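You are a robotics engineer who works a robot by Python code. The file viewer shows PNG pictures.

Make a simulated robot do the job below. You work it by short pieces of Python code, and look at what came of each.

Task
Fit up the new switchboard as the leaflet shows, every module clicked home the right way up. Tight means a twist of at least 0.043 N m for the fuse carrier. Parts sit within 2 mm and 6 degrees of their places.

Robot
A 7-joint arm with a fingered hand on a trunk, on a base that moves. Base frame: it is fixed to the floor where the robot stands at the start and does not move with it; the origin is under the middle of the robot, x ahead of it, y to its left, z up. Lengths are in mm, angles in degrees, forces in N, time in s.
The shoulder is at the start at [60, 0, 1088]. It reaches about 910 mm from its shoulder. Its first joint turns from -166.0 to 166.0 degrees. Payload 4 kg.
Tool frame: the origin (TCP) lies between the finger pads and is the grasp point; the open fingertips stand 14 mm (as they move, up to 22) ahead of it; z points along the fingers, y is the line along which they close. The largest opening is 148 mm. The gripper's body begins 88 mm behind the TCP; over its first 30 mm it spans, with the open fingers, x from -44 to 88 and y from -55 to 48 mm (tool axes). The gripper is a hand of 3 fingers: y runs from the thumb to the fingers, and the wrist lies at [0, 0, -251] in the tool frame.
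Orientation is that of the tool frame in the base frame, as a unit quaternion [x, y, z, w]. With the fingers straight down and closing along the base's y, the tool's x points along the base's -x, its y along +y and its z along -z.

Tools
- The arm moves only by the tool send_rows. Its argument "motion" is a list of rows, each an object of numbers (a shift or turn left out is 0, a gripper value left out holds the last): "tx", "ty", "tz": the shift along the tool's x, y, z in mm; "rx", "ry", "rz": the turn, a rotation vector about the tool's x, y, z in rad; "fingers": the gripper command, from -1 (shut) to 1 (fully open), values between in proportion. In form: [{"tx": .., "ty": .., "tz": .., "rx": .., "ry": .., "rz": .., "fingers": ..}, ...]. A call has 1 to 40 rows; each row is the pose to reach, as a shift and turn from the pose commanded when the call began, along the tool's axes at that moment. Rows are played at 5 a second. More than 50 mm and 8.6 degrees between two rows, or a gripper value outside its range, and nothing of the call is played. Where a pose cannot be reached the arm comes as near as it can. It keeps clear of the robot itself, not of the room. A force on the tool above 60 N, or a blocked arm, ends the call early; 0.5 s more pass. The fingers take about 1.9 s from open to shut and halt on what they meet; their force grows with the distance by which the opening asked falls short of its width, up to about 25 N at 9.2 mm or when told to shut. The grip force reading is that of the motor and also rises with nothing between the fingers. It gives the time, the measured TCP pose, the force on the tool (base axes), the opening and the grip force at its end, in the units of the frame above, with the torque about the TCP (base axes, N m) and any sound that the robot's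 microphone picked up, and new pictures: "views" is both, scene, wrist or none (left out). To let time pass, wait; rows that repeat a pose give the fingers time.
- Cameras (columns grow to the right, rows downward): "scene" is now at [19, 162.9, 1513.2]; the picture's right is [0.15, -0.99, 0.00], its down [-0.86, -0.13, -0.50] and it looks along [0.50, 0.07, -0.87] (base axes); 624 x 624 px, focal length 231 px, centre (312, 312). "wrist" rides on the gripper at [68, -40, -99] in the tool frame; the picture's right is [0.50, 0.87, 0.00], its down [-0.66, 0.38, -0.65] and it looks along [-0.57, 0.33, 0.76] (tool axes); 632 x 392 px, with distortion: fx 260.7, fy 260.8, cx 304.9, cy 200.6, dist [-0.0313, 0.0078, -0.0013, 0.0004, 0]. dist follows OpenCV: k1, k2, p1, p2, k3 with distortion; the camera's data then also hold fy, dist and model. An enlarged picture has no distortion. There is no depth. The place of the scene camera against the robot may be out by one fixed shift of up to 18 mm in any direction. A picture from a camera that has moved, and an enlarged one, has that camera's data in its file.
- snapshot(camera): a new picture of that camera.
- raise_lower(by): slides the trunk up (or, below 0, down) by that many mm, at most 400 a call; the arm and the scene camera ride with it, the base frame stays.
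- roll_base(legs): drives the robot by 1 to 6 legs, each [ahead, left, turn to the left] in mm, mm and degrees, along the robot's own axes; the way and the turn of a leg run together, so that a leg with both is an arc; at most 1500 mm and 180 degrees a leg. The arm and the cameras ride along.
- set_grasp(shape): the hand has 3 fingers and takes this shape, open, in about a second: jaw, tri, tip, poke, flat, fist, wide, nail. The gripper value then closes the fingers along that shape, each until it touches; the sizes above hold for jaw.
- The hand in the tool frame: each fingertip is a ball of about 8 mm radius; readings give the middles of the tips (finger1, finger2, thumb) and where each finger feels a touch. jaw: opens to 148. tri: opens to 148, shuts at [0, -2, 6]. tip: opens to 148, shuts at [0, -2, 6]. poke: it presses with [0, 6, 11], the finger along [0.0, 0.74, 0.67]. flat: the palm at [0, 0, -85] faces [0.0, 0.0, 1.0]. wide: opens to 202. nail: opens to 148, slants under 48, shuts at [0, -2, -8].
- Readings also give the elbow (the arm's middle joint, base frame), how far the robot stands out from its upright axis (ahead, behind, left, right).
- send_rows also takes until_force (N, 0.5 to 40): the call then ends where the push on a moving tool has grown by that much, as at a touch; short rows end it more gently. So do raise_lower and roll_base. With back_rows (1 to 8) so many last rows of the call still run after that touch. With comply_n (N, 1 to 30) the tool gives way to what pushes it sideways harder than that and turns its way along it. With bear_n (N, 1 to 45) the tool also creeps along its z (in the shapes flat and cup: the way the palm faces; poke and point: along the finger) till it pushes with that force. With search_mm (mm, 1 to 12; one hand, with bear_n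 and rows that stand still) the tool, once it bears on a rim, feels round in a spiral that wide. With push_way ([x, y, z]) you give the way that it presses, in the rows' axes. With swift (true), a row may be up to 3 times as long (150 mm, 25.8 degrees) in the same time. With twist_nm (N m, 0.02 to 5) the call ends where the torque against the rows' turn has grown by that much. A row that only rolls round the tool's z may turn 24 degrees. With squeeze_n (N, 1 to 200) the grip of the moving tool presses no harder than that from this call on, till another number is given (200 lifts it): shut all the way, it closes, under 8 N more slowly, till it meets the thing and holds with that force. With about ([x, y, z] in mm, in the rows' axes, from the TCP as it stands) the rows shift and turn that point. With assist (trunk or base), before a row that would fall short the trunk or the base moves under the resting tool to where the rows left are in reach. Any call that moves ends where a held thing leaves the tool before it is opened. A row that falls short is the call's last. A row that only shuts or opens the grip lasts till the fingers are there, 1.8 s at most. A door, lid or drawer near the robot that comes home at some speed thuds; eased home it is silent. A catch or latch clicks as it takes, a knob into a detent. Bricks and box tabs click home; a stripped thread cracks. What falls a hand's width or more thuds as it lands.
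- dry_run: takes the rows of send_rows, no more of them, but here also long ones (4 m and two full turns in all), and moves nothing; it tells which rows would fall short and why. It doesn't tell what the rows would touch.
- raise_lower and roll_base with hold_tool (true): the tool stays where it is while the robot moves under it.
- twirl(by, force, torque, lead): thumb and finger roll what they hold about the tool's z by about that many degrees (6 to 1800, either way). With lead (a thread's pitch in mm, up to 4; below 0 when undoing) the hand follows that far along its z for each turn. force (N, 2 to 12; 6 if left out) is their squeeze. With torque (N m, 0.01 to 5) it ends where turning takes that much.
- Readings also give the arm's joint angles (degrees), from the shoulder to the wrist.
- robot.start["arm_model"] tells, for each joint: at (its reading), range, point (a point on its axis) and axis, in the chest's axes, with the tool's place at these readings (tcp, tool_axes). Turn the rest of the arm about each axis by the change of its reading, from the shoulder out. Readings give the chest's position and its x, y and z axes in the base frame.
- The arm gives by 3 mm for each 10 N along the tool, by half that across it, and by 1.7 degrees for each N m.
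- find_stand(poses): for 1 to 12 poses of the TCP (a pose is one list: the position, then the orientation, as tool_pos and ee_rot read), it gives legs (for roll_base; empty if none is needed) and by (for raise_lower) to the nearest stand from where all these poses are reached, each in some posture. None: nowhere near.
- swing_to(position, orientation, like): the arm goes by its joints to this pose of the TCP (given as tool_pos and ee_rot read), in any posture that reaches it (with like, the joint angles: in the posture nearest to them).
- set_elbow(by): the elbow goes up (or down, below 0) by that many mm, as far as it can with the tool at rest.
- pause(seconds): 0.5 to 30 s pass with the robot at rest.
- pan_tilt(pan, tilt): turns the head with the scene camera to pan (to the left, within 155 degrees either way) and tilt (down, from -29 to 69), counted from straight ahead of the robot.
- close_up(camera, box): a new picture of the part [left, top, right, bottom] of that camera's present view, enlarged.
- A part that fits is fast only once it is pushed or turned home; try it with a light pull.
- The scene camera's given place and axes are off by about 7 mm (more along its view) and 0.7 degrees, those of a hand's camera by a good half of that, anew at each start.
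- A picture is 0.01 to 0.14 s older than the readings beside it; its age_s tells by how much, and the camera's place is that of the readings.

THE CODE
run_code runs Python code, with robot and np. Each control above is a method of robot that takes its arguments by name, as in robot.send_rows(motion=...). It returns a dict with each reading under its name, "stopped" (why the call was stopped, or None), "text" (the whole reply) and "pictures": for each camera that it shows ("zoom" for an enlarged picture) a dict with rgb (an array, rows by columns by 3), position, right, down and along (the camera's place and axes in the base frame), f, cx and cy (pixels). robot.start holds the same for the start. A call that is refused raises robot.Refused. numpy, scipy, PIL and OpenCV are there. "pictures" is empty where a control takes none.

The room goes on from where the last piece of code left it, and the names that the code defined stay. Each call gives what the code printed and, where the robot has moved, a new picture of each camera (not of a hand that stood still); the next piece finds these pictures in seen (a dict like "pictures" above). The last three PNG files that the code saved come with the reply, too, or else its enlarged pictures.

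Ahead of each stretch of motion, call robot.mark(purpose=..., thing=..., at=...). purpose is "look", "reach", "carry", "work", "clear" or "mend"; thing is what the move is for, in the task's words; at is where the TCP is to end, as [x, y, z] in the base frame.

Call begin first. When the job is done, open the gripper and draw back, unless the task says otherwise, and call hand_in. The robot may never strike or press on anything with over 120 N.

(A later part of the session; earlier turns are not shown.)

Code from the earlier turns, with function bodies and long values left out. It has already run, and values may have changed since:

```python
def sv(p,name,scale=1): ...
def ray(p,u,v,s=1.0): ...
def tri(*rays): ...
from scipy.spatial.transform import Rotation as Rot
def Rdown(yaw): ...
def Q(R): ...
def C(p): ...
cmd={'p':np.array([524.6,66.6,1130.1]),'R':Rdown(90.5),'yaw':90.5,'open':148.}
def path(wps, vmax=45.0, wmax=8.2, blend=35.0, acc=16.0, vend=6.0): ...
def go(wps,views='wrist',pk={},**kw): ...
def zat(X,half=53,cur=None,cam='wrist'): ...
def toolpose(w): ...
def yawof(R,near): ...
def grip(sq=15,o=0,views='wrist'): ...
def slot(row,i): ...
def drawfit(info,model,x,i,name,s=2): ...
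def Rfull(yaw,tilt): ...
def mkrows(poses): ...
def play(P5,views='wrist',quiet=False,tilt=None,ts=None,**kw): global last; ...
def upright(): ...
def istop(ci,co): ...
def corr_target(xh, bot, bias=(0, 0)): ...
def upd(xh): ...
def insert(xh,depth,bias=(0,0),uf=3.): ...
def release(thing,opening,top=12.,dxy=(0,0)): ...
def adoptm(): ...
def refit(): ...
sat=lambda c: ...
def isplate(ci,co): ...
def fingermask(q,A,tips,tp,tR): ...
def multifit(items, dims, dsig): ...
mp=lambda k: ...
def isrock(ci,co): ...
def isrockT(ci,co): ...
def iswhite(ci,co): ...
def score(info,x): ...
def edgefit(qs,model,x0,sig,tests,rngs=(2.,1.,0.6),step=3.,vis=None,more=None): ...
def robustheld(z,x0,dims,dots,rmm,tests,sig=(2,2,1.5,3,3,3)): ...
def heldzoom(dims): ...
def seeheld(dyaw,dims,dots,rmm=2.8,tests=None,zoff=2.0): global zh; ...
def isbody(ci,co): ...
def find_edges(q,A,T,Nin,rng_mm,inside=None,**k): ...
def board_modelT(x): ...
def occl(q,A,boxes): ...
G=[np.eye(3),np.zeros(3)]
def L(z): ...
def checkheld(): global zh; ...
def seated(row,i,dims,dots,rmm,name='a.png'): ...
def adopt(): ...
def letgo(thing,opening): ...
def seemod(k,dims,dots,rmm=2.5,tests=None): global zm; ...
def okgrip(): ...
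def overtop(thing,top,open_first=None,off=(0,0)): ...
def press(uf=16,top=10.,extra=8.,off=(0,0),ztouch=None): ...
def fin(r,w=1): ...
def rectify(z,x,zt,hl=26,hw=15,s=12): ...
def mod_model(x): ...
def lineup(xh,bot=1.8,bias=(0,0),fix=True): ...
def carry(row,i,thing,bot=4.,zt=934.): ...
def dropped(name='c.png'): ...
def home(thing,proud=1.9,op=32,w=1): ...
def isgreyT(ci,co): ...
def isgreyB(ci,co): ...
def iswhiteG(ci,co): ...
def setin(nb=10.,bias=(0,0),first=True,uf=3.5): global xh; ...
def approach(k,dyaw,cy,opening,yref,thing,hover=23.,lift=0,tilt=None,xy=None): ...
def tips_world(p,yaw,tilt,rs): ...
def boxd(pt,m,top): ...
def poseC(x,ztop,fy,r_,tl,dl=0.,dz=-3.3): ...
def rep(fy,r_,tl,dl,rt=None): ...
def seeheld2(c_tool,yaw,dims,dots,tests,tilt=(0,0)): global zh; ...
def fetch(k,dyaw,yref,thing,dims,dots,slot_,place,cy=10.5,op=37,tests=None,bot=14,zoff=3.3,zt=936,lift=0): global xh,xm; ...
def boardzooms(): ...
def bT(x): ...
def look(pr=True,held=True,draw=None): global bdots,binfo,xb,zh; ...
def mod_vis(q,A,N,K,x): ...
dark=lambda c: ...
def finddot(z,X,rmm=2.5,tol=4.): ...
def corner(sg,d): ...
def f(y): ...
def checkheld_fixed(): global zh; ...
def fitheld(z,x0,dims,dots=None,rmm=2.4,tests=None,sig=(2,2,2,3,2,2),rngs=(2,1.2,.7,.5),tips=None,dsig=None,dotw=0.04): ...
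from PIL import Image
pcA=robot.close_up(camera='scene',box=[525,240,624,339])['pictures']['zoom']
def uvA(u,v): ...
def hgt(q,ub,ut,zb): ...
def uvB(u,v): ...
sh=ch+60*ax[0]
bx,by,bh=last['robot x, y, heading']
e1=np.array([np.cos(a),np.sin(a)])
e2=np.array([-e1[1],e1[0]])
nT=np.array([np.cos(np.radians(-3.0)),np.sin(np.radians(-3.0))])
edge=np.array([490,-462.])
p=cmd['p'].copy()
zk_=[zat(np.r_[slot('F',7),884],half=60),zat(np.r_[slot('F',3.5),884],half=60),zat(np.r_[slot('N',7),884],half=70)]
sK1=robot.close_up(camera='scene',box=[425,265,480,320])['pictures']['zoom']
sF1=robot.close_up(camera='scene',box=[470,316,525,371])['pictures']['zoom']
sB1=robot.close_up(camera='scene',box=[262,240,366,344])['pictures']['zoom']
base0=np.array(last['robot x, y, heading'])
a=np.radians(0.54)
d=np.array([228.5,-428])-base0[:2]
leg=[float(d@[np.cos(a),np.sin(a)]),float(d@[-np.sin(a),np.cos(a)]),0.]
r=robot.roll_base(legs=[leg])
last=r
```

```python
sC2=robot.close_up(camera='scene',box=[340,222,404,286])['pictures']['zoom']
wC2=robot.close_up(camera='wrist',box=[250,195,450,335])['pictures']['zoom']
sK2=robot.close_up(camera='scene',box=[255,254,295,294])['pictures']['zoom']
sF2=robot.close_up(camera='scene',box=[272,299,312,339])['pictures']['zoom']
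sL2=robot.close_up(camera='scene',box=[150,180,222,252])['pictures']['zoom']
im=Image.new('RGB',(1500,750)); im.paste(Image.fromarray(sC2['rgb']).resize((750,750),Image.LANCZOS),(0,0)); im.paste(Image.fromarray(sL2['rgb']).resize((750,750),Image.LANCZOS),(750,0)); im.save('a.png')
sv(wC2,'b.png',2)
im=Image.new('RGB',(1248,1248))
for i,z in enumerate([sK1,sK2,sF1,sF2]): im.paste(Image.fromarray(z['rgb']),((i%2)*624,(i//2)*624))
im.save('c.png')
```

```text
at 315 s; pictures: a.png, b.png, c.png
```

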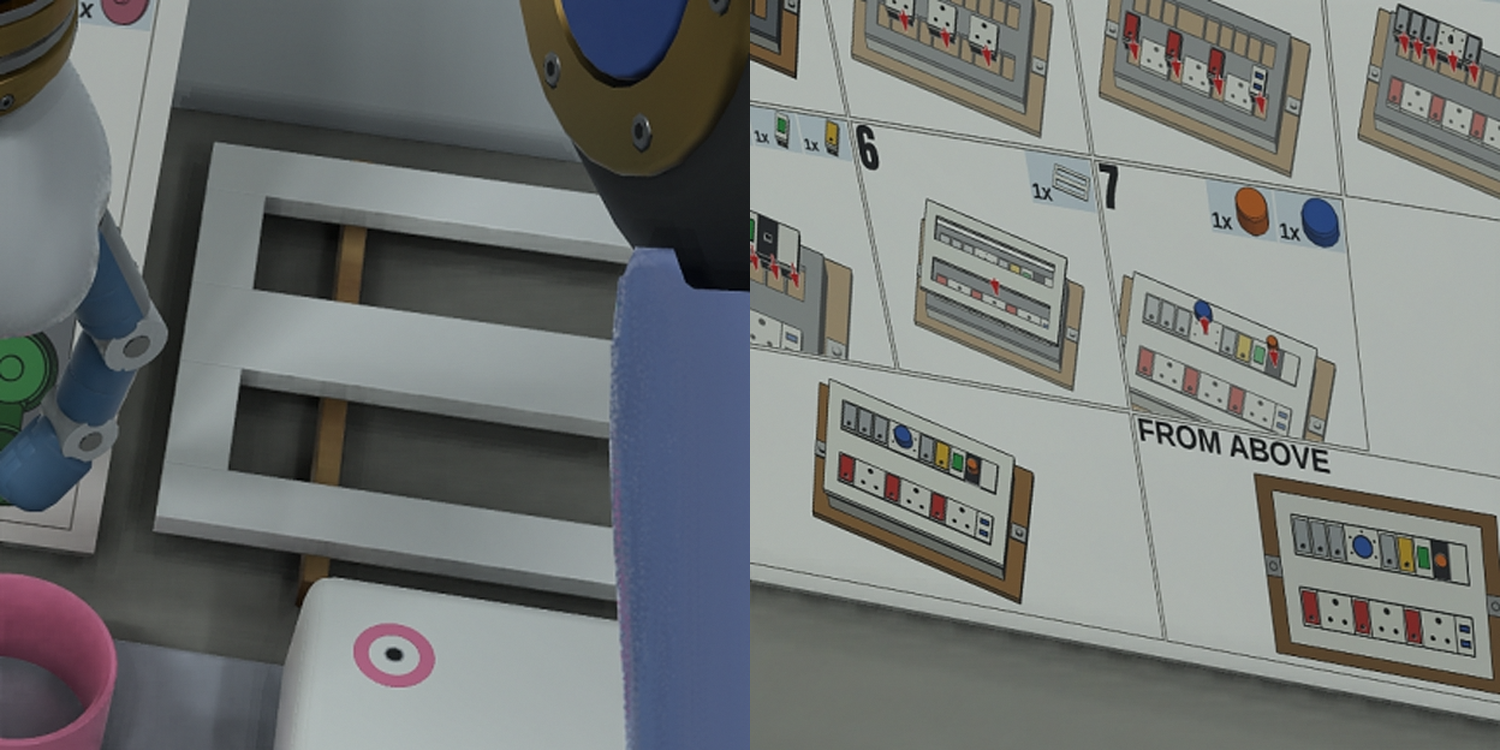

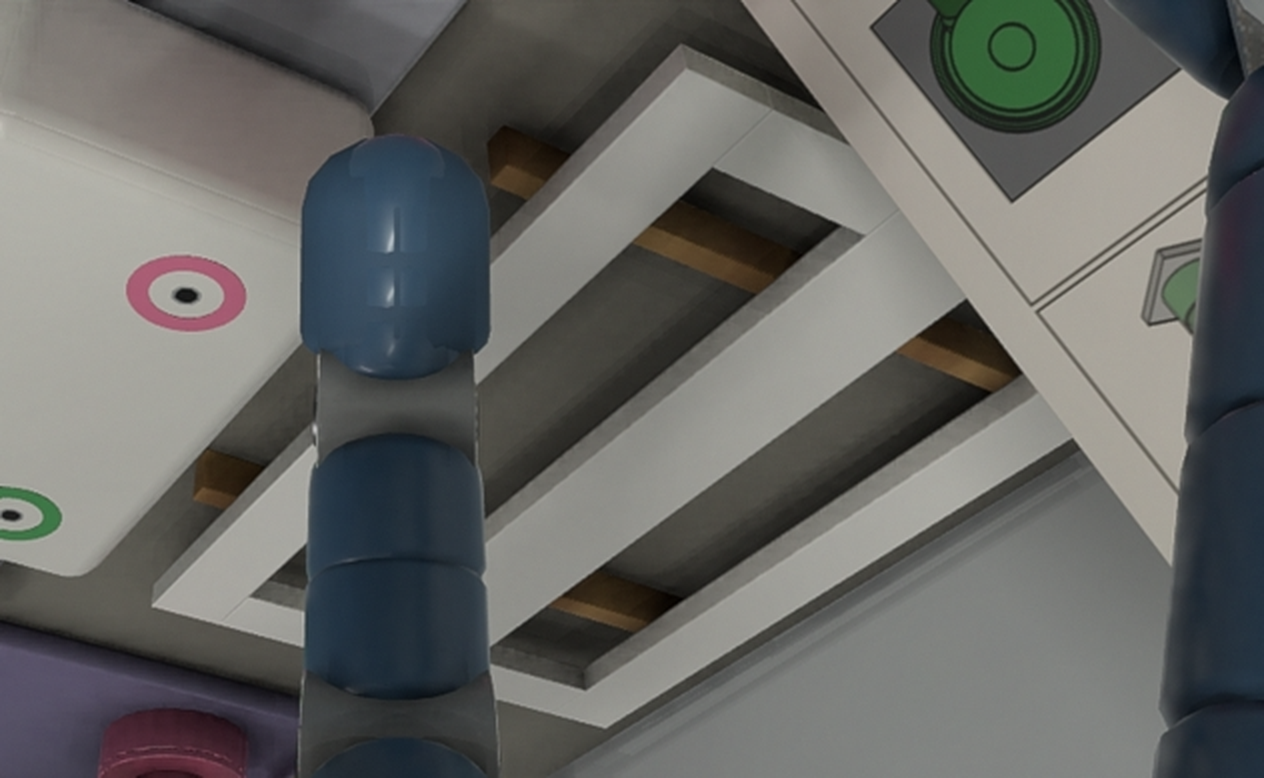

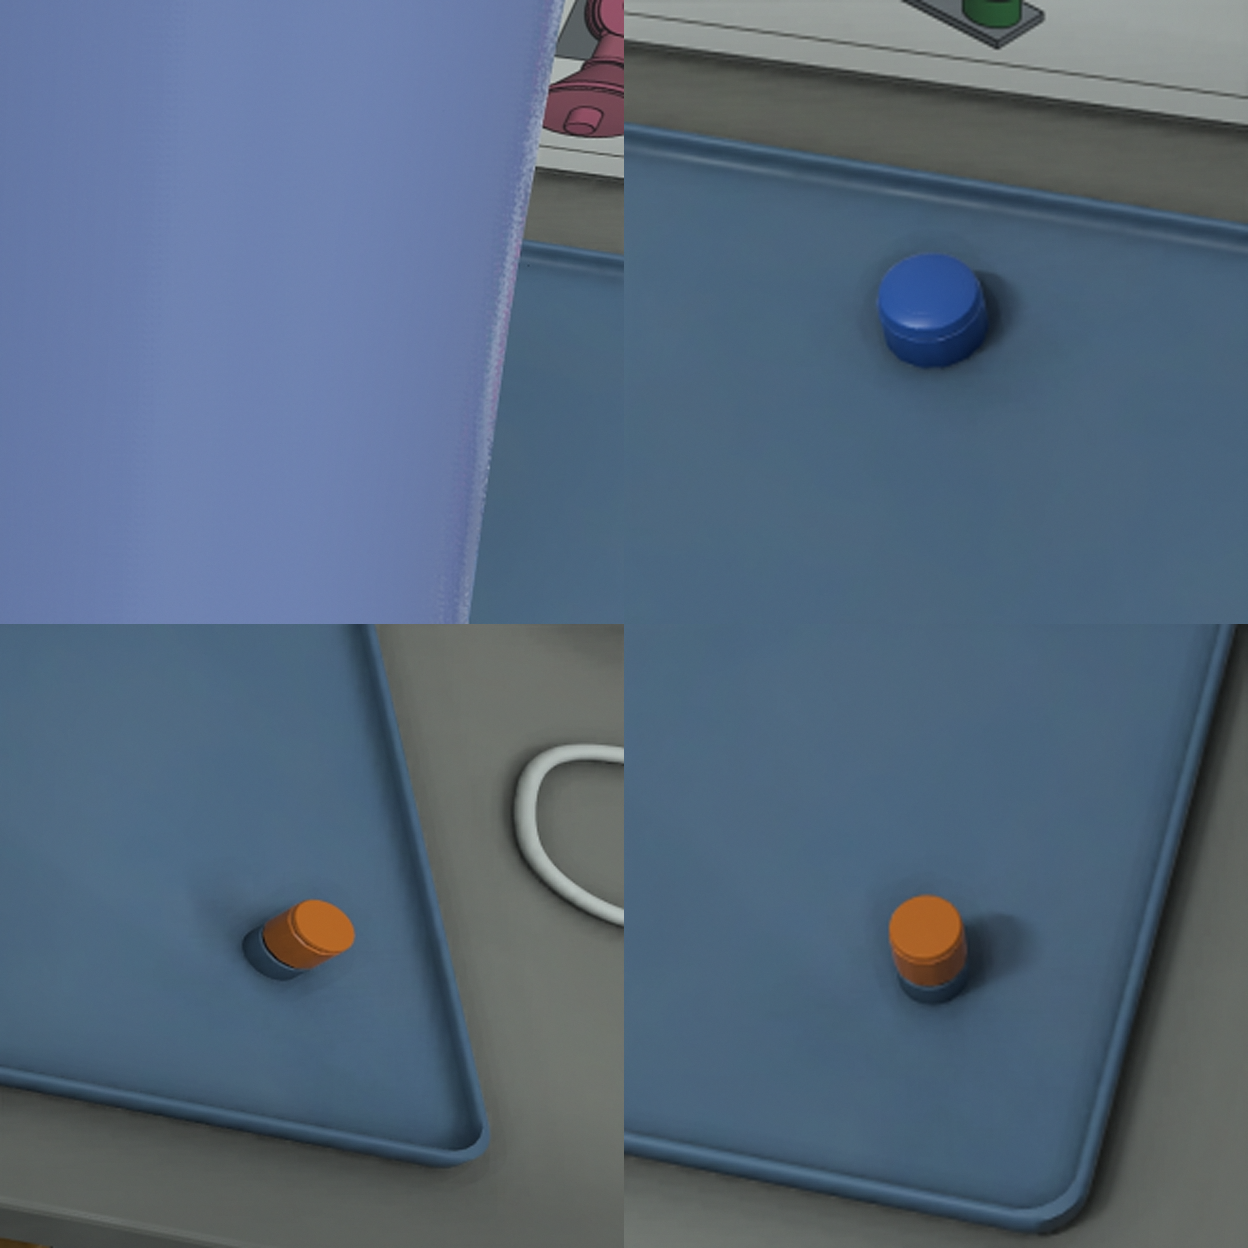

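```python
def u2(u,v,s): return ((u+0.5)/s-0.5,(v+0.5)/s-0.5)
qs_,qw_,qa_=C(sC2),C(wC2),C(pcA)
print('FL',tri(ray(qs_,*u2(155,517,750/624)),ray(qw_,*u2(686,68,2)),ray(qa_,*uvA(159,590))))
print('w1',tri(ray(qs_,*u2(229,470,750/624)),ray(qw_,*u2(714,168,2)),ray(qa_,*uvA(227,519))))
print('FR',tri(ray(qw_,*u2(152,604,2)),ray(qa_,*uvA(1467,778))),'BR',tri(ray(qw_,*u2(606,728,2)),ray(qa_,*uvA(1145,188))))
def covT(x):
    R=Rot.from_rotvec(np.radians([x[4],x[5],0])).as_matrix()@Rot.from_euler('z',x[3],degrees=True).as_matrix(); return R,np.array(x[:3],float)
def cov_model(x):
    R,c=covT(x); hd,hw,row,wd,wl,th=x[6:12]; S=[]; U,V,W=R.T
    pt=lambda i,j,k=0:c+U*i+V*j+W*k
    for sg in (1,-1):
        S+=[(pt(sg*hd,-hw+2),pt(sg*hd,hw-2),-sg*U,'t'),(pt(-hd+2,sg*hw),pt(hd-2,sg*hw),-sg*V,'t')]
        S+=[(pt(sg*hd,-hw+2,-th),pt(sg*hd,hw-2,-th),W,'b%+d0'%sg),(pt(-hd+2,sg*hw,-th),pt(hd-2,sg*hw,-th),W,'b0%+d'%sg)]
        for r0 in (row,-row):
            S+=[(pt(r0+sg*wd,-wl+2),pt(r0+sg*wd,wl-2),sg*U,'t'),(pt(r0-wd+2,sg*wl),pt(r0+wd-2,sg*wl),sg*V,'t')]
            S+=[(pt(r0+sg*wd,-wl+8,-th),pt(r0+sg*wd,wl-8,-th),W,'b%+d0'%-sg),(pt(r0-wd+8,sg*wl,-th),pt(r0+wd-8,sg*wl,-th),W,'b0%+d'%-sg)]
    return S
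FN={'b+10':(1,0),'b-10':(-1,0),'b0+1':(0,1),'b0-1':(0,-1)}
def cov_vis0(q,A,N,K,x):
    R,c=covT(x); ok=np.ones(len(A),bool); d=q['position']-A; dn=d/np.linalg.norm(d,axis=1)[:,None]
    for k,n in FN.items():
        m=K==k; ok[m]=dn[m]@(R@np.r_[n,0])>0.12
    return ok
def iscov(ci,co): return ci.min()>70 and sat(ci)<0.2 and co.mean()<ci.mean()-6
def iscovb(ci,co): return ci.min()>45 and sat(ci)<0.25 and co.mean()<ci.mean()-8
TC_={'t':iscov,**{k:iscovb for k in FN}}
x0=np.array([936,-462,844,-2.7,0,0,88,133,42,23,113,7.])
tp,tR=toolpose(wC2); tips=last['fingertips']
vis=lambda q,A,N,K,x: cov_vis0(q,A,N,K,x)&fingermask(q,A,tips,tp,tR)
for nm,qq in (('w',[qw_]),('s',[qs_]),('a',[qa_]),('all',[qw_,qs_,qa_])):
    x,info=edgefit(qq,cov_model,x0,[5,5,3,1,0,0,0,0,0,0,0,0],TC_,rngs=(5,3,2,1),step=4,vis=vis); print(nm,x[:4],info['n'],info['med'])
    if nm=='w': drawfit(info,cov_model,x,0,'a.png',2); xw=x.copy()
    if nm=='s': drawfit(info,cov_model,x,0,'b.png',1.5)
xc=x.copy()
```

```text
FL (array([ 854.75, -326.12,  843.26]), [0.30928922773268164, 0.5482640256045945, 0.3987791176977254])
w1 (array([ 879.3 , -348.95,  842.47]), [0.27996587625903524, 0.4519387771546288, 0.3784091382590337])
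FR (array([ 841.12, -592.26,  844.24]), [0.2644054647546227, 0.2644054647547151]) BR (array([1018.69, -601.27,  844.45]), [0.13389705109807476, 0.13389705109803895])
w [ 934.27 -460.96  846.19   -2.96] 454 0.3054187415787579
s [ 930.61 -462.85  849.78   -2.86] 350 0.27347774686921333
a [ 930.64 -456.3   849.61   -2.82] 481 0.2332684134184248
all [ 935.5  -463.19  844.93   -2.92] 1232 0.28805274507195155
at 315 s; pictures: a.png, b.png
```

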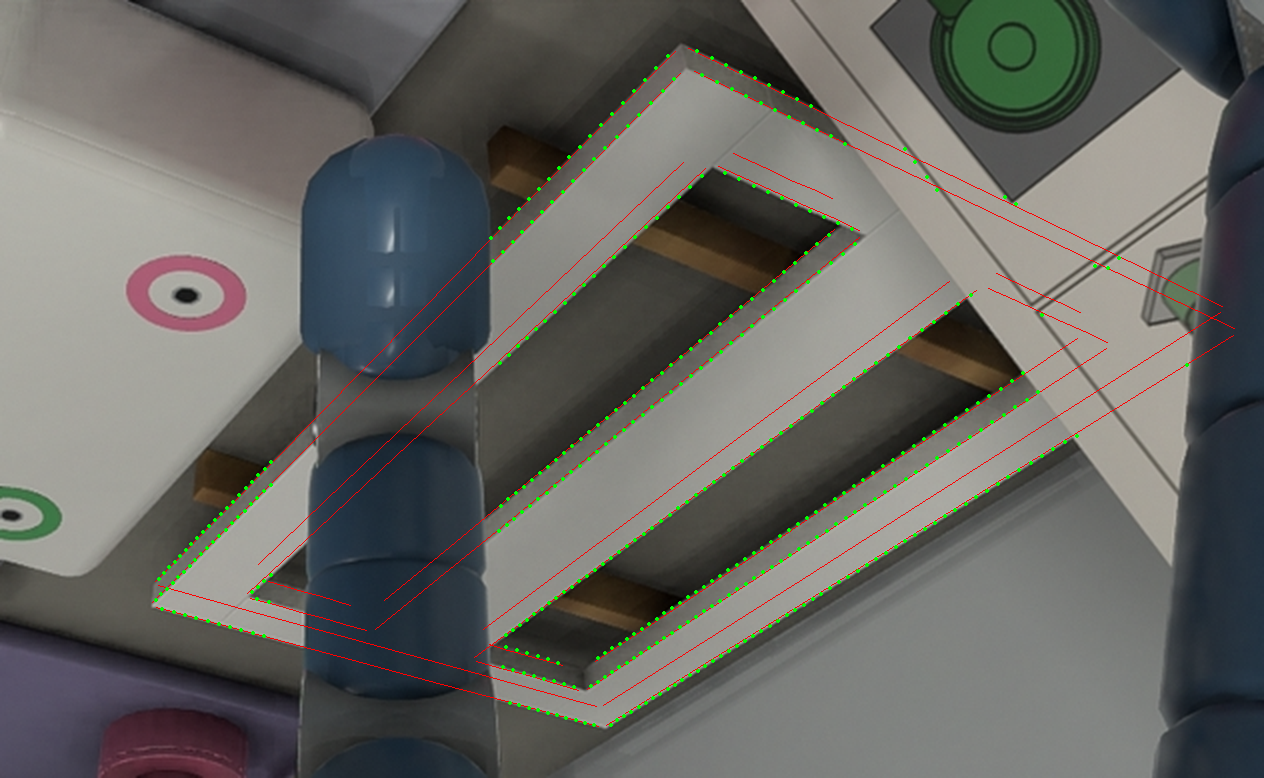

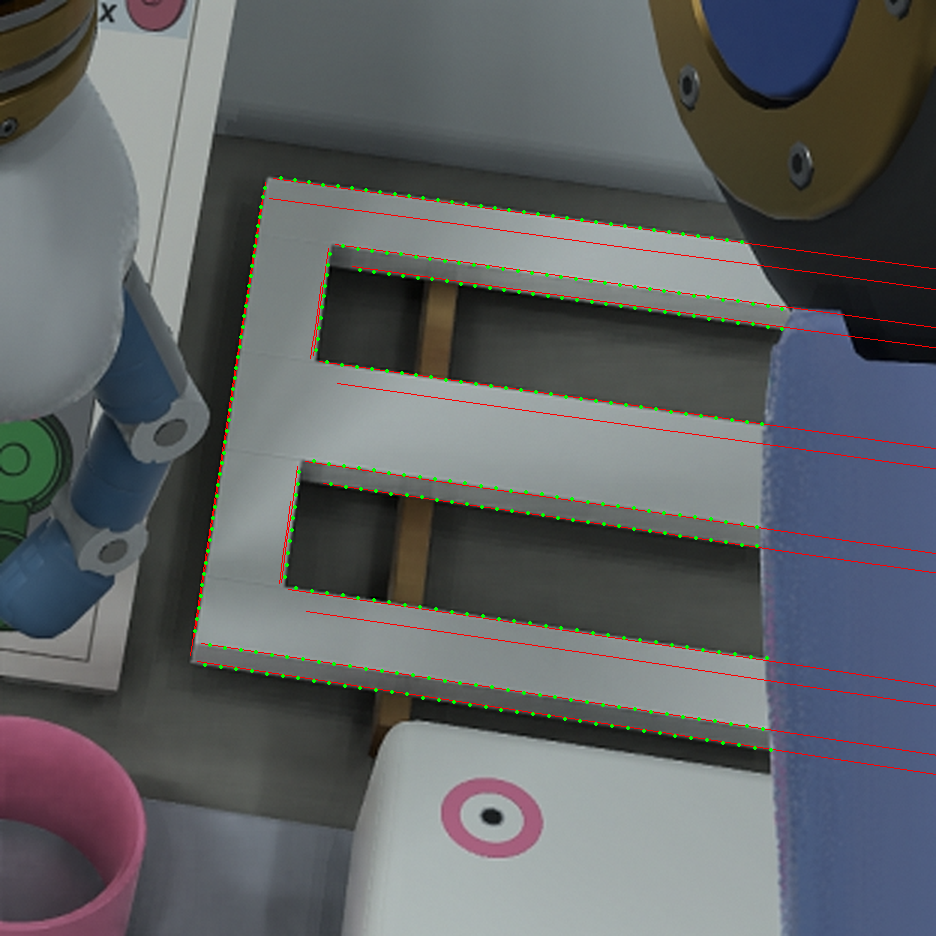

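```python
for nm,qq in (('w',[qw_]),('s',[qs_]),('a',[qa_])):
    x,info=edgefit(qq,cov_model,xc,[5,5,8,1,0,0,2,2,0,1,2,1],TC_,rngs=(4,2,1.5,1,.6),step=4,vis=vis); print(nm,x,info['n'],info['med'])
# bring the commanded pose up to date after the roll
w=robot.snapshot(camera='wrist')['pictures']['wrist']; tp,tR=toolpose(w)
print(tp,last['tool_pos'],yawof(tR,0),cmd['yaw'],Rot.from_matrix(Rdown(yawof(tR,0)).T@tR).as_rotvec(degrees=True))
ys=[yawof(toolpose(robot.snapshot(camera='wrist')['pictures']['wrist'])[1],0) for i in range(3)]; print(ys, yawof(Rot.from_quat(last['ee_rot']).as_matrix(),0))
print(Rfull(-3,(-2,0)))
```

```text
w [ 936.95 -463.77  843.93   -2.9     0.      0.     89.31  134.52   42.     23.    113.34    7.43] 453 0.044585155948849244
s [ 938.1  -463.91  842.69   -2.88    0.      0.     89.16  133.42   42.     23.11  112.47    7.45] 351 0.0337312551356574
a [ 938.76 -466.16  841.93   -2.85    0.      0.     89.15  134.4    42.     23.09  113.27    7.38] 484 0.04485221676373828
[ 740.49 -244.48  965.21] [740.2, -245.9, 963.3] -2.6232735028052616 -2.7 [-0.17 -0.16  0.  ]
[np.float64(-2.6232735028052616), np.float64(-2.6232735028052616), np.float64(-2.6232735028052616)] -2.592860020777408
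[[ 0.05  1.    0.03]
 [ 1.   -0.05 -0.  ]
 [ 0.    0.03 -1.  ]]
at 315 s; pictures: none, as the robot has not moved
```

```python
cmd['p']=(tp+np.array(last['tool_pos']))/2; cmd['yaw']=-2.62; cmd['R']=Rfull(cmd['yaw'],cmd['tilt'])
CD=np.array([89.2,134.3,42,23.05,113.25,7.4]); xc=np.r_[937,-464,843.5,-2.89,0,0,CD]
Rc,cc=covT(xc); gp=cc+Rc@[8.1,0,3.0]; print(gp)
wps=[[865,-400,955,-2.8,72],[gp[0]-4,gp[1],900,-2.89,76],[gp[0],gp[1],gp[2]+24,-2.89,76]]
P5=path(wps,blend=50)
ts=np.clip((np.arange(len(P5))+1)/max(1,len(P5)*0.7),0,1)
print(robot.dry_run(motion=mkrows([(w_[:3],Rfull(w_[3],np.array([-2.5,0])*a_),w_[4]) for w_,a_ in zip(P5,ts)]))['text'])
robot.mark(purpose='reach',thing='cover plate',at=gp.tolist())
r=play(P5,tilt=(-2.5,0))
def seecover(x0,sig=(3,3,2,1,0,0,0,0,0,0,0,0),rngs=(4,2.5,1.5,1,.6),lock=False,extra=None,draw=None):
    zs_=boardzooms()+[robot.close_up(camera='wrist',box=[200,260,410,390])['pictures']['zoom']]
    if lock: zs_=[L(z) for z in zs_]
    tp,tR=toolpose(zs_[0]); tips=last['fingertips']
    vis=lambda q,A,N,K,x: cov_vis0(q,A,N,K,x)&fingermask(q,A,tips,tp,tR)&(extra(q,A,N,K,x) if extra else True)
    x,info=edgefit([C(z) for z in zs_],cov_model,x0,list(sig),TC_,rngs=rngs,step=3,vis=vis)
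    return x,info,tp,tR
x,info,tp,tR=seecover(xc); print(x[:6],info['n'],info['med'],'tool',tp,tp-cmd['p'],yawof(tR,0))
x2,info2,_,_=seecover(x,sig=(3,3,2,1,.5,.5,1,1,0,.5,1,.5),rngs=(1,.6,.4)); print(x2,info2['n'],info2['med'])
drawfit(info2,cov_model,x2,2,'a.png',1.6); drawfit(info2,cov_model,x2,0,'b.png',1.6)
```

```text
[ 945.09 -464.41  846.5 ]
every row is in reach
fingertips at the last pose, as now bent (base frame): [[967.0, -435.0, 866.0], [964.0, -500.0, 866.0], [909.0, -464.0, 864.0]]
t=317.6 pos=[946.1, -464.3, 871.1] F=[0.2, 0.4, -0.8] w=75.3 ff=0.0 touch=None q=[3.6, 69.8, 0.0, 35.5, -0.1, 72.1, 0.1] 
[ 937.21 -464.14  844.61   -2.83    0.      0.  ] 659 0.08379501753801906 tool [ 945.84 -463.79  872.35] [0.75 0.61 1.85] -2.941649105134246
[ 937.09 -464.05  844.69   -2.8     0.03   -0.12   89.12  134.29   42.     23.26  113.37    7.8 ] 653 0.03487927019880801
at 318 s; pictures: scene, wrist, a.png, b.png
```

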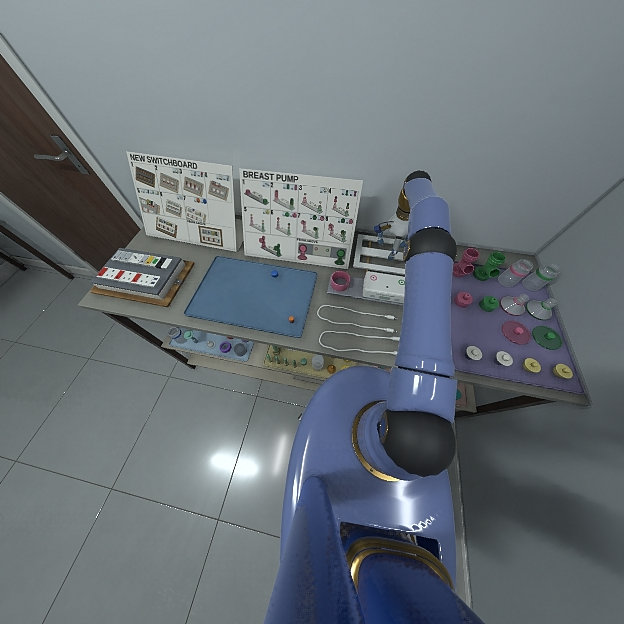

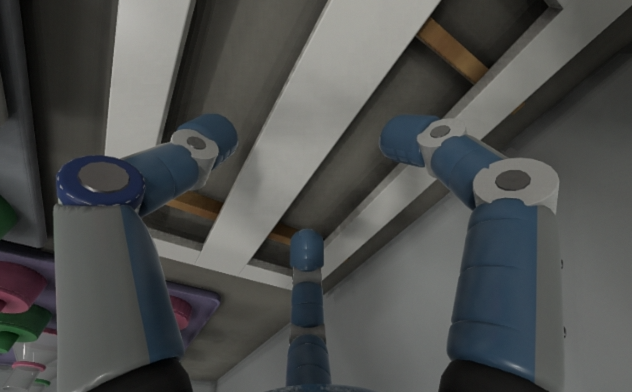

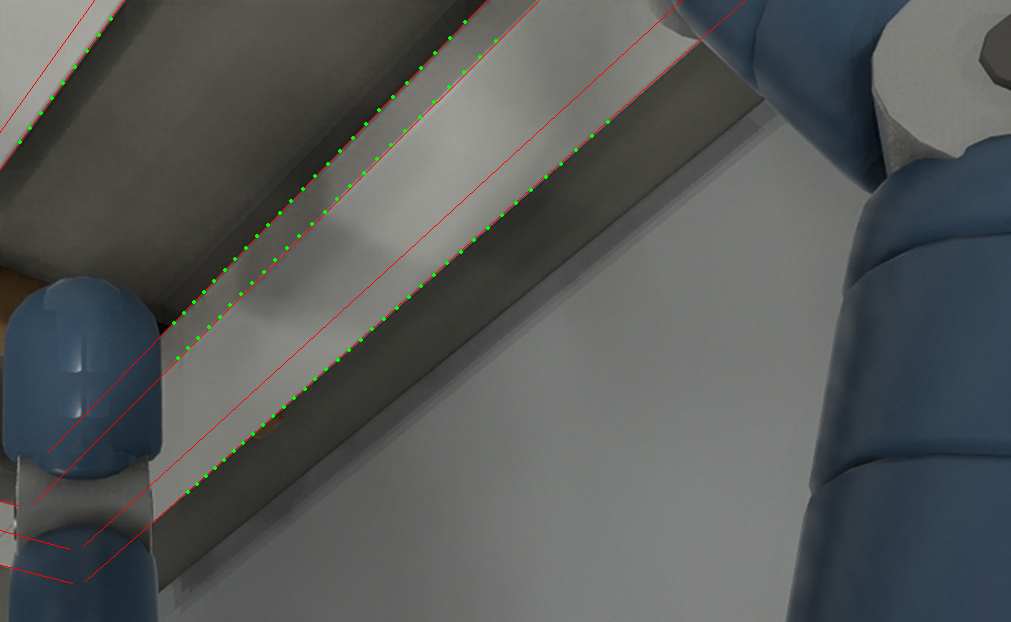

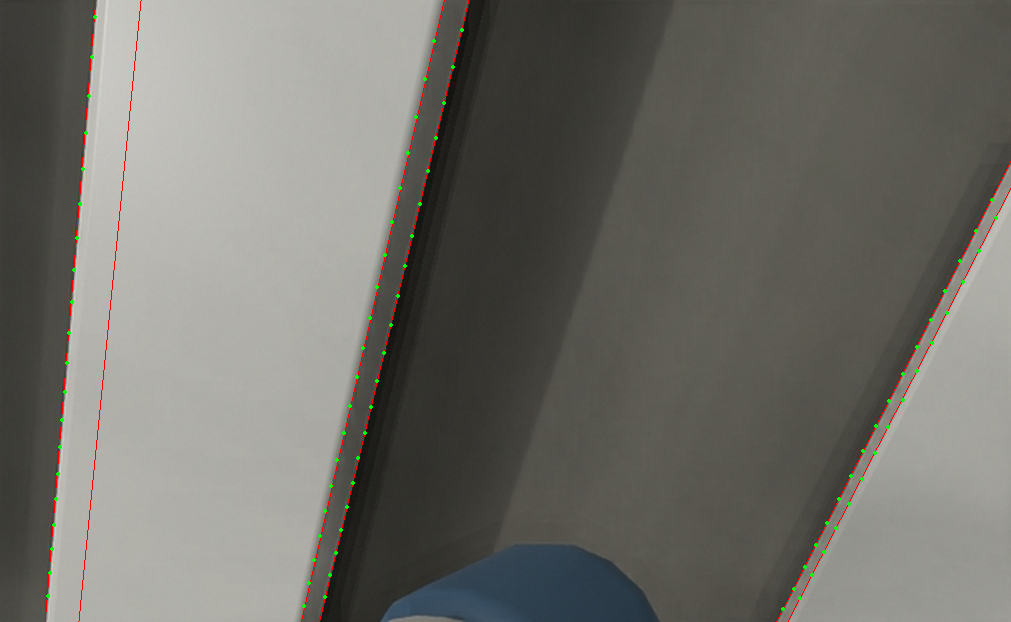

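```python
CD=np.array([89.15,134.3,42,23.2,113.35,7.8]); xc=np.r_[x2[:4],0,0,CD]; Rc,cc=covT(xc)
want=cc+Rc@[8.1,0,2.8]; t=cmd['p']+want-tp; y=cmd['yaw']+xc[3]-yawof(tR,0); o=76
P5=list(path([[*t[:2],t[2]+11,y,o],[*t,y,62]],vmax=20,acc=6,vend=3,blend=8))
P5=[np.r_[w_[:4],76 if w_[2]>t[2]+1.5 else 72] for w_ in P5]+[[*t,y,0]]
F0=np.array(last['contact_force'])
r=play(P5,squeeze_n=9); print(r['fingertips'],r['moment'])
x,info,tp,tR=seecover(xc,sig=(3,3,2,1,1,1,0,0,0,0,0,0)); print(x[:6],info['n'],info['med'],'tool',tp,yawof(tR,0))
Rc,cc=covT(x); print('tool in cover',Rc.T@(tp-cc),[ (Rc.T@(tp+tR@np.array(t_)-cc)).round(1) for t_ in r['fingertips']])
zg=robot.close_up(camera='wrist',box=[170,70,460,250])['pictures']['zoom']; sv(zg,'a.png',2)
```

```text
t=320.1 pos=[945.6, -467.1, 846.3] F=[-0.1, -0.6, 0.5] w=49.3 ff=0.1 touch=[None, [-24.7, 9.3, 5.1], [0.3, -29.1, 7.0]] q=[3.8, 71.4, 0.0, 36.8, -0.1, 69.2, -0.1] 
[[29.1, 16.6, 5.9], [-25.8, 15.7, 7.2], [-0.1, -35.4, 5.8]] [-0.02, 0.01, 0.01]
[ 937.36 -464.2   843.4    -2.99    0.08   -0.08] 594 0.05971125655932334 tool [ 946.62 -466.34  846.17] -3.0117117859568623
tool in cover [ 9.36 -1.65  2.77] [array([26.2, 27.4, -2.5]), array([ 25.4, -27.5,  -3.5]), array([-25.7,  -1.8,  -4.7])]
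at 320 s; pictures: scene, wrist, a.png
```

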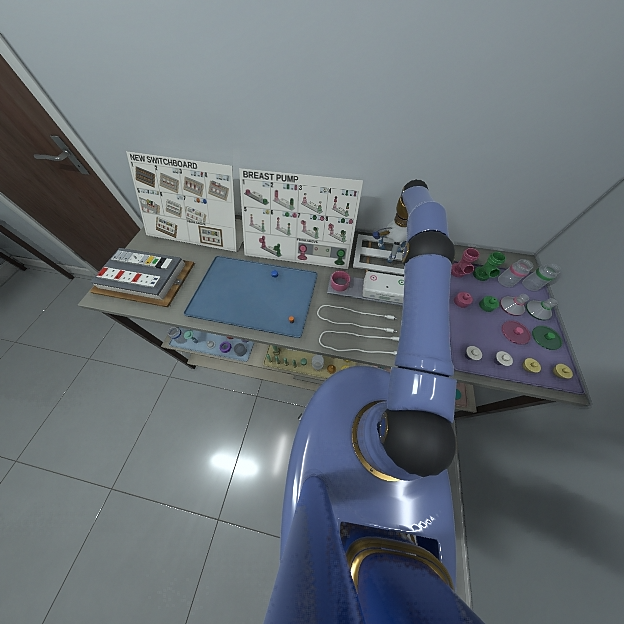

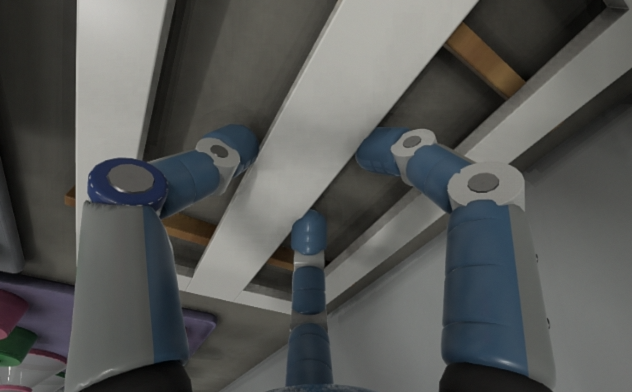

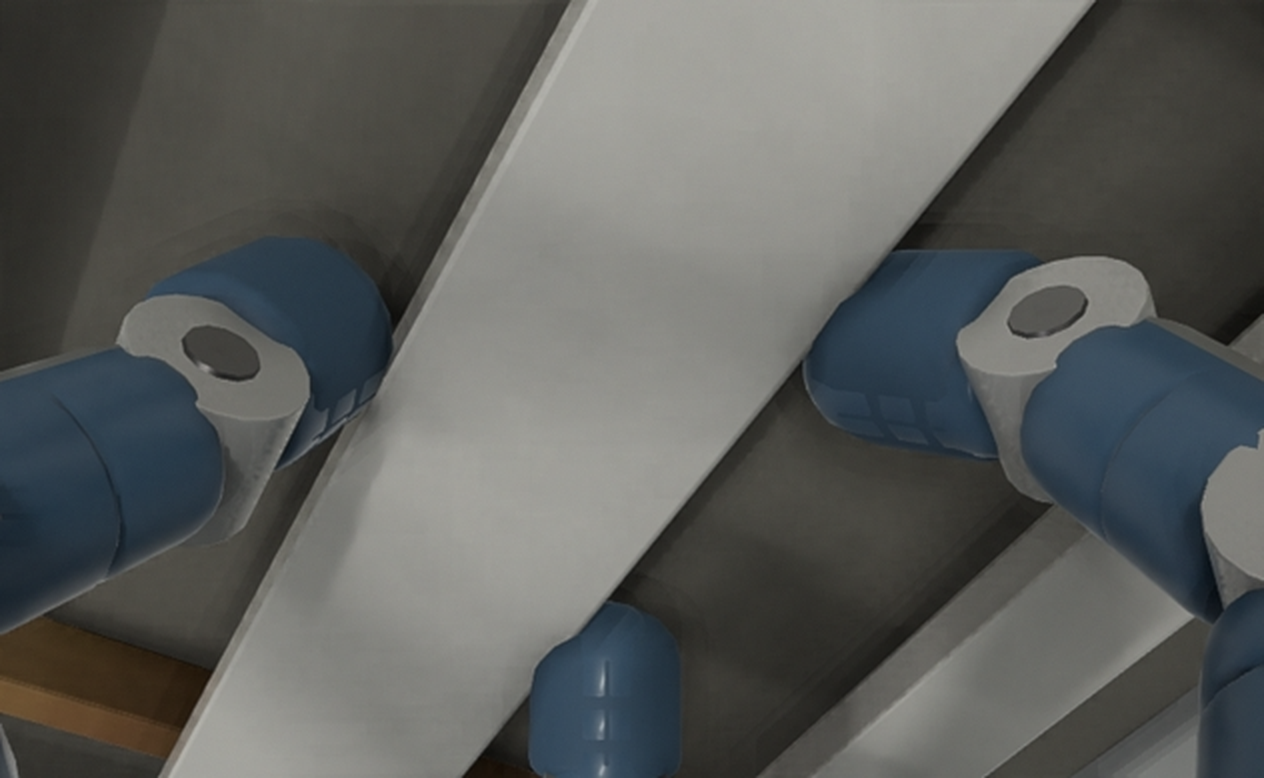

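```python
r=robot.snapshot(camera='wrist'); print(r['text'])
```

```text
taken
at 320 s; pictures: none, as the robot has not moved
```

```python
r=grip(sq=9); print(r['fingertips'],r['moment'])
x,info,tp,tR=seecover(x,sig=(3,3,2,1,1,1,0,0,0,0,0,0)); print(x[:6],info['n'],info['med'],'tool',tp,yawof(tR,0))
Rc,cc=covT(x); print('tool in cover',Rc.T@(tp-cc),[ (Rc.T@(tp+tR@np.array(t_)-cc)).round(1) for t_ in r['fingertips']])
zg=robot.close_up(camera='wrist',box=[170,70,460,250])['pictures']['zoom']; sv(zg,'a.png',2)
```

```text
t=320.8 pos=[945.5, -466.9, 845.9] F=[-0.4, 0.7, 0.2] w=46.8 ff=9.5 touch=[[21.3, 8.9, 4.0], [-18.9, 8.9, 4.0], [0.3, -29.1, 5.7]] q=[3.8, 71.4, 0.0, 36.7, -0.1, 69.2, -0.1] 
[[21.9, 14.1, 3.6], [-19.2, 14.4, 4.9], [-0.5, -34.1, 6.0]] [-0.01, 0.06, -0.04]
[ 937.   -463.01  844.02   -2.71    0.07   -0.5 ] 561 0.05941587838569369 tool [ 946.5  -466.1   845.69] -3.031661320376486
tool in cover [ 9.65 -2.63  1.6 ] [array([24. , 19.2, -1.5]), array([ 24.1, -21.9,  -2.6]), array([-24.2,  -3. ,  -5.8])]
at 321 s; pictures: scene, wrist, a.png
```

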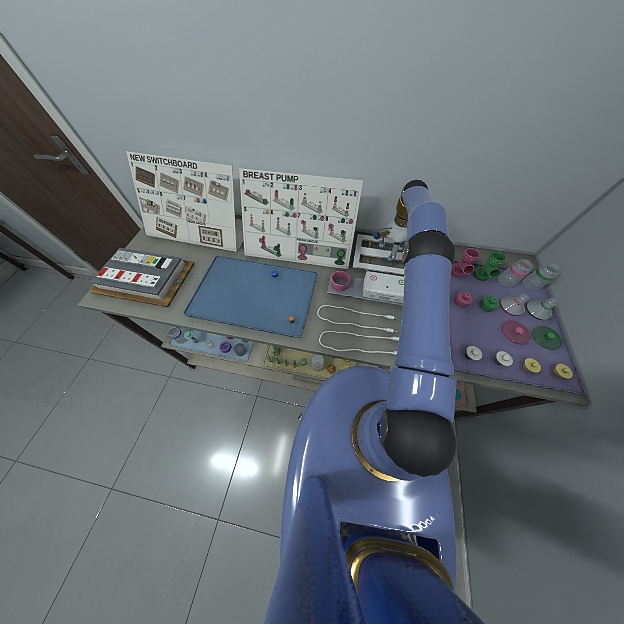

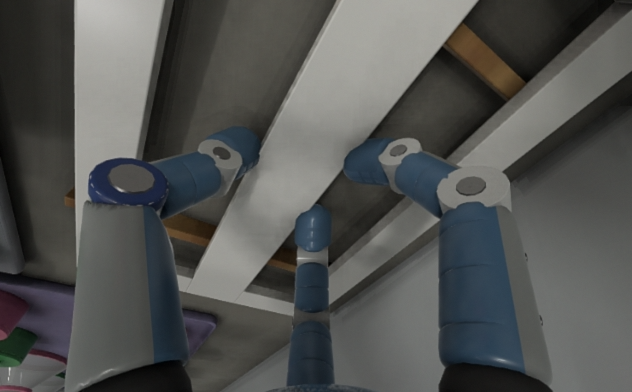

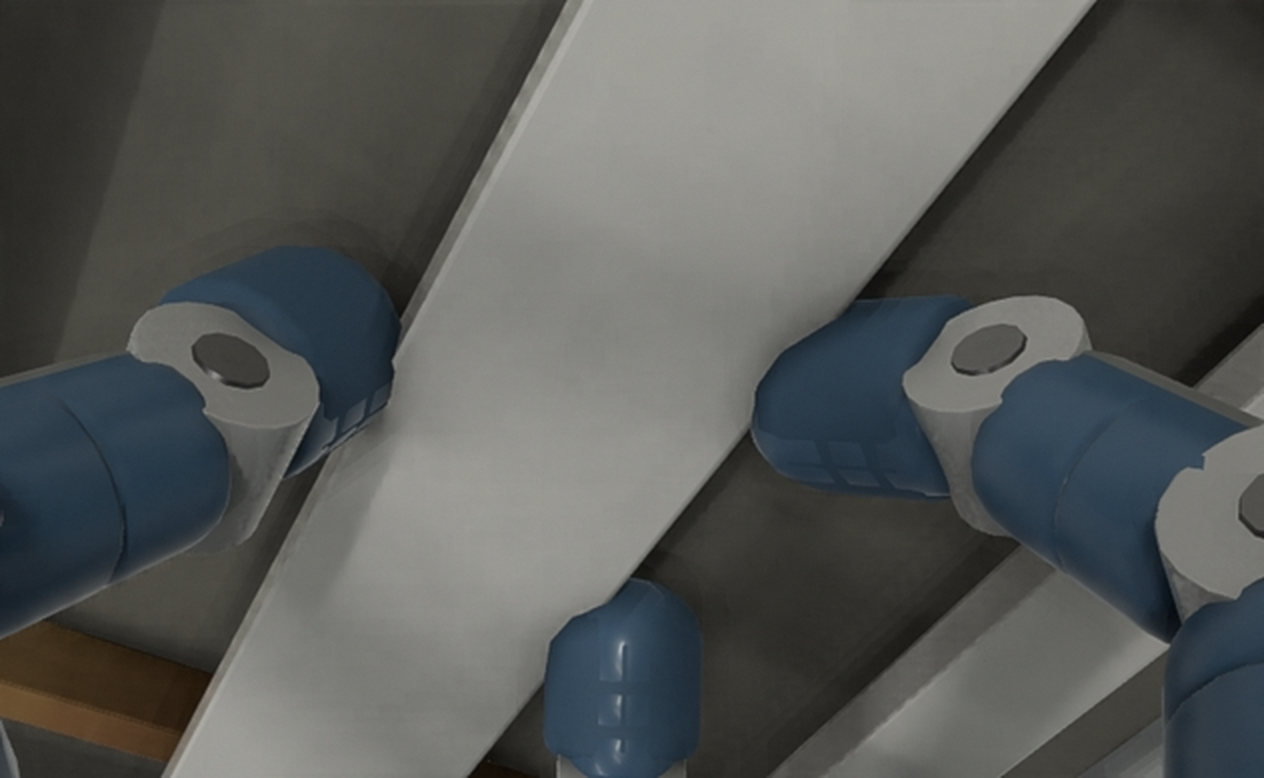

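```python
xg=x.copy(); Hc=dict(R=tR.T@Rc,c=tR.T@(cc-tp)); print(Hc['c'],Rot.from_matrix(Rdown(0).T@Hc['R'].T).as_rotvec(degrees=True))
F0=np.array(r['contact_force']); M0=np.array(r['moment'])
cmd['p']=(tp+np.array(r['tool_pos']))/2; p=cmd['p'].copy(); y=cmd['yaw']
robot.mark(purpose='carry',thing='cover plate',at=[706,457,897])
r=go([[p[0]-3,p[1]-2,p[2]+20,y,0]],pk=dict(vmax=9,acc=3,vend=2)); print(r['fingertips'],r['moment'])
def covheld(tp,tR):
    Rw=tR@Hc['R']; c=tp+tR@Hc['c']; yw=np.degrees(np.arctan2(Rw[1,0],Rw[0,0]))
    for i in range(3):
        rv=Rot.from_matrix(Rw@Rot.from_euler('z',-yw,degrees=True).as_matrix()).as_rotvec(degrees=True); yw+=rv[2]
    return np.r_[c,yw,rv[0],rv[1],CD]
def seeheldcover(lock=False,rngs=(4,2.5,1.5,1,.6),extra=None):
    global Hc
    w=robot.snapshot(camera='wrist')['pictures']['wrist']; w=L(w) if lock else w; tp,tR=toolpose(w)
    x,info,tp,tR=seecover(covheld(tp,tR),sig=(3,3,2,1,2,2,0,0,0,0,0,0),lock=lock,rngs=rngs,extra=extra); Rc,cc=covT(x)
    new=dict(R=tR.T@Rc,c=tR.T@(cc-tp)); print('cover',x[:6],info['n'],round(info['med'],3),'| in hand moved',new['c']-Hc['c'],Rot.from_matrix(new['R']@Hc['R'].T).as_rotvec(degrees=True)); Hc=new
    print('   tips in cover',[(Rc.T@(tp+tR@np.array(t_)-cc)).round(1).tolist() for t_ in last['fingertips']])
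    return x,info,tp,tR
x,info,tp,tR=seeheldcover()
```

```text
[ 2.58 -9.72  1.2 ] [-2.27 -0.28  0.32]
t=322.2 pos=[942.6, -468.4, 866.8] F=[0.5, -0.2, -1.1] w=45.7 ff=9.1 touch=[[20.6, 7.7, 3.4], [-17.4, 7.7, 4.9], [-0.4, -30.4, 5.9]] q=[4.0, 68.5, 0.0, 39.0, -0.1, 69.8, -0.3] 
[[20.2, 12.9, 3.4], [-17.8, 12.9, 5.2], [1.0, -34.2, 5.6]] [-0.02, 0.0, -0.05]
cover [ 932.22 -464.94  863.89   -2.47    0.64   -2.24] 501 0.052 | in hand moved [ 0.14 -1.24  0.33] [-1.72  0.71 -0.09]
   tips in cover [[24.0, 17.3, -1.9], [23.7, -20.8, -3.1], [-23.2, -1.6, -4.3]]
at 322 s; pictures: scene, wrist, 1202_zoom.png, 1203_zoom.png, 1204_zoom.png
```

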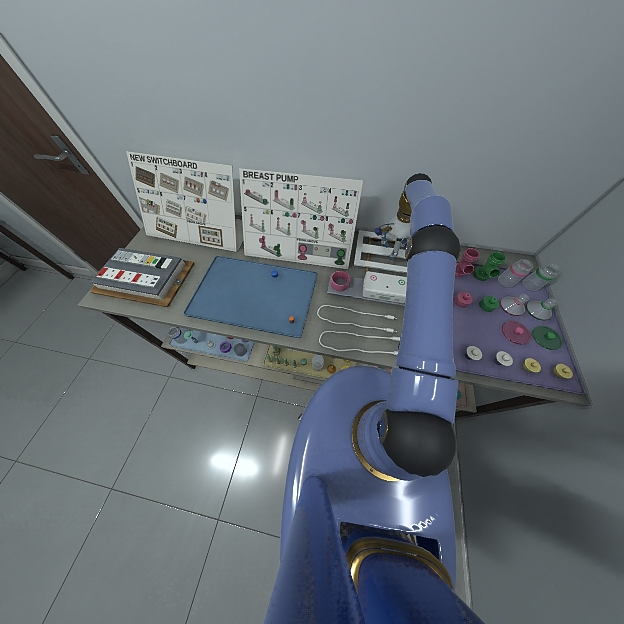

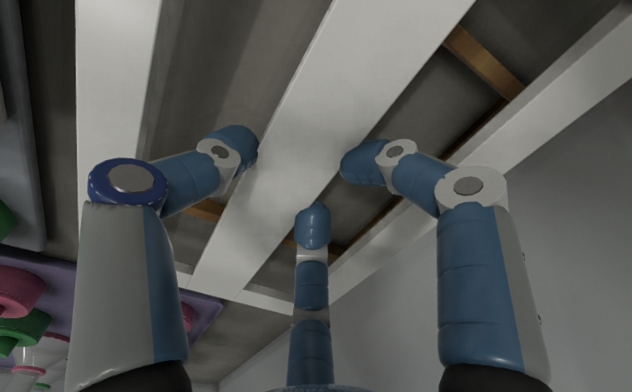

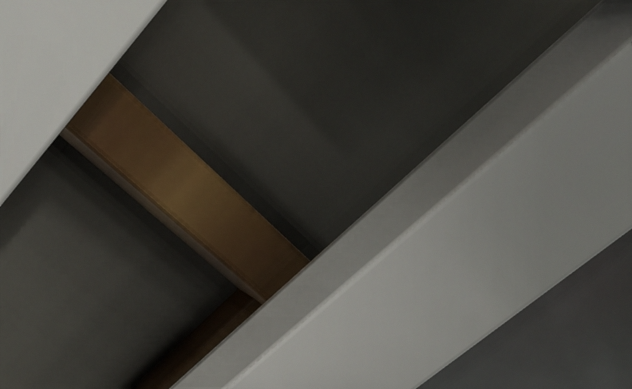

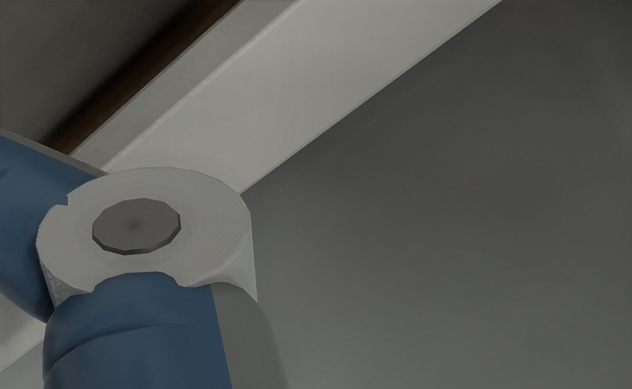

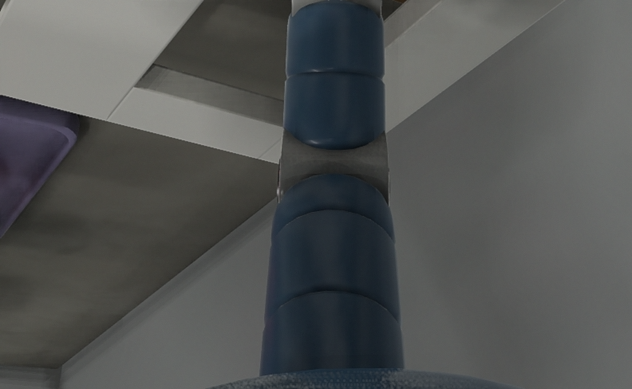

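```python
p=cmd['p'].copy(); y=cmd['yaw']
wps=[[p[0]-12,p[1]-1,900,y,0],[870,-468,935,y,0],[745,-455,940,y,0],[712,-196,940,y-0.4,0]]
P5=path(wps,vmax=36,acc=7,vend=3,blend=70)
print(len(P5)); 
for w_ in P5: print(w_[:3].round(0),end=' ')
ts=np.clip((np.arange(len(P5))-2)/10,0,1)
r=play(P5,tilt=(-0.3,0),ts=ts); print(r['fingertips'],r['moment'])
x,info,tp,tR=seeheldcover(); drawfit(info,cov_model,x,3,'a.png',1.6)
```

```text
18
[ 941. -469.  872.] [ 937. -469.  884.] [ 925. -469.  899.] [ 905. -469.  915.] [ 876. -468.  928.] [ 842. -465.  935.] [ 807. -461.  938.] [ 774. -451.  939.] [ 750. -427.  940.] [ 738. -395.  940.] [ 733. -360.  940.] [ 729. -326.  940.] [ 724. -291.  940.] [ 720. -259.  940.] [ 717. -234.  940.] [ 714. -215.  940.] [ 713. -202.  940.] [ 712. -196.  940.] t=326.3 pos=[711.9, -194.4, 939.5] F=[0.2, 0.4, -1.0] w=45.0 ff=8.9 touch=[[21.2, 7.6, 4.3], [-18.4, 7.3, 4.1], [0.4, -29.8, 5.4]] q=[-25.3, 31.1, 3.9, 96.5, -2.6, 52.0, 34.0] 
[[21.1, 11.7, 4.2], [-18.3, 12.3, 4.2], [-0.3, -36.1, 6.2]] [0.01, 0.02, 0.01]
cover [ 700.24 -189.85  938.92   -3.     -0.52   -0.82] 485 0.107 | in hand moved [ 1.09 -0.85  0.36] [-0.81 -1.61  0.27]
   tips in cover [[23.5, 17.3, -2.2], [24.0, -22.1, -2.7], [-24.3, -4.0, -4.2]]
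at 326 s; pictures: scene, wrist, a.png
```

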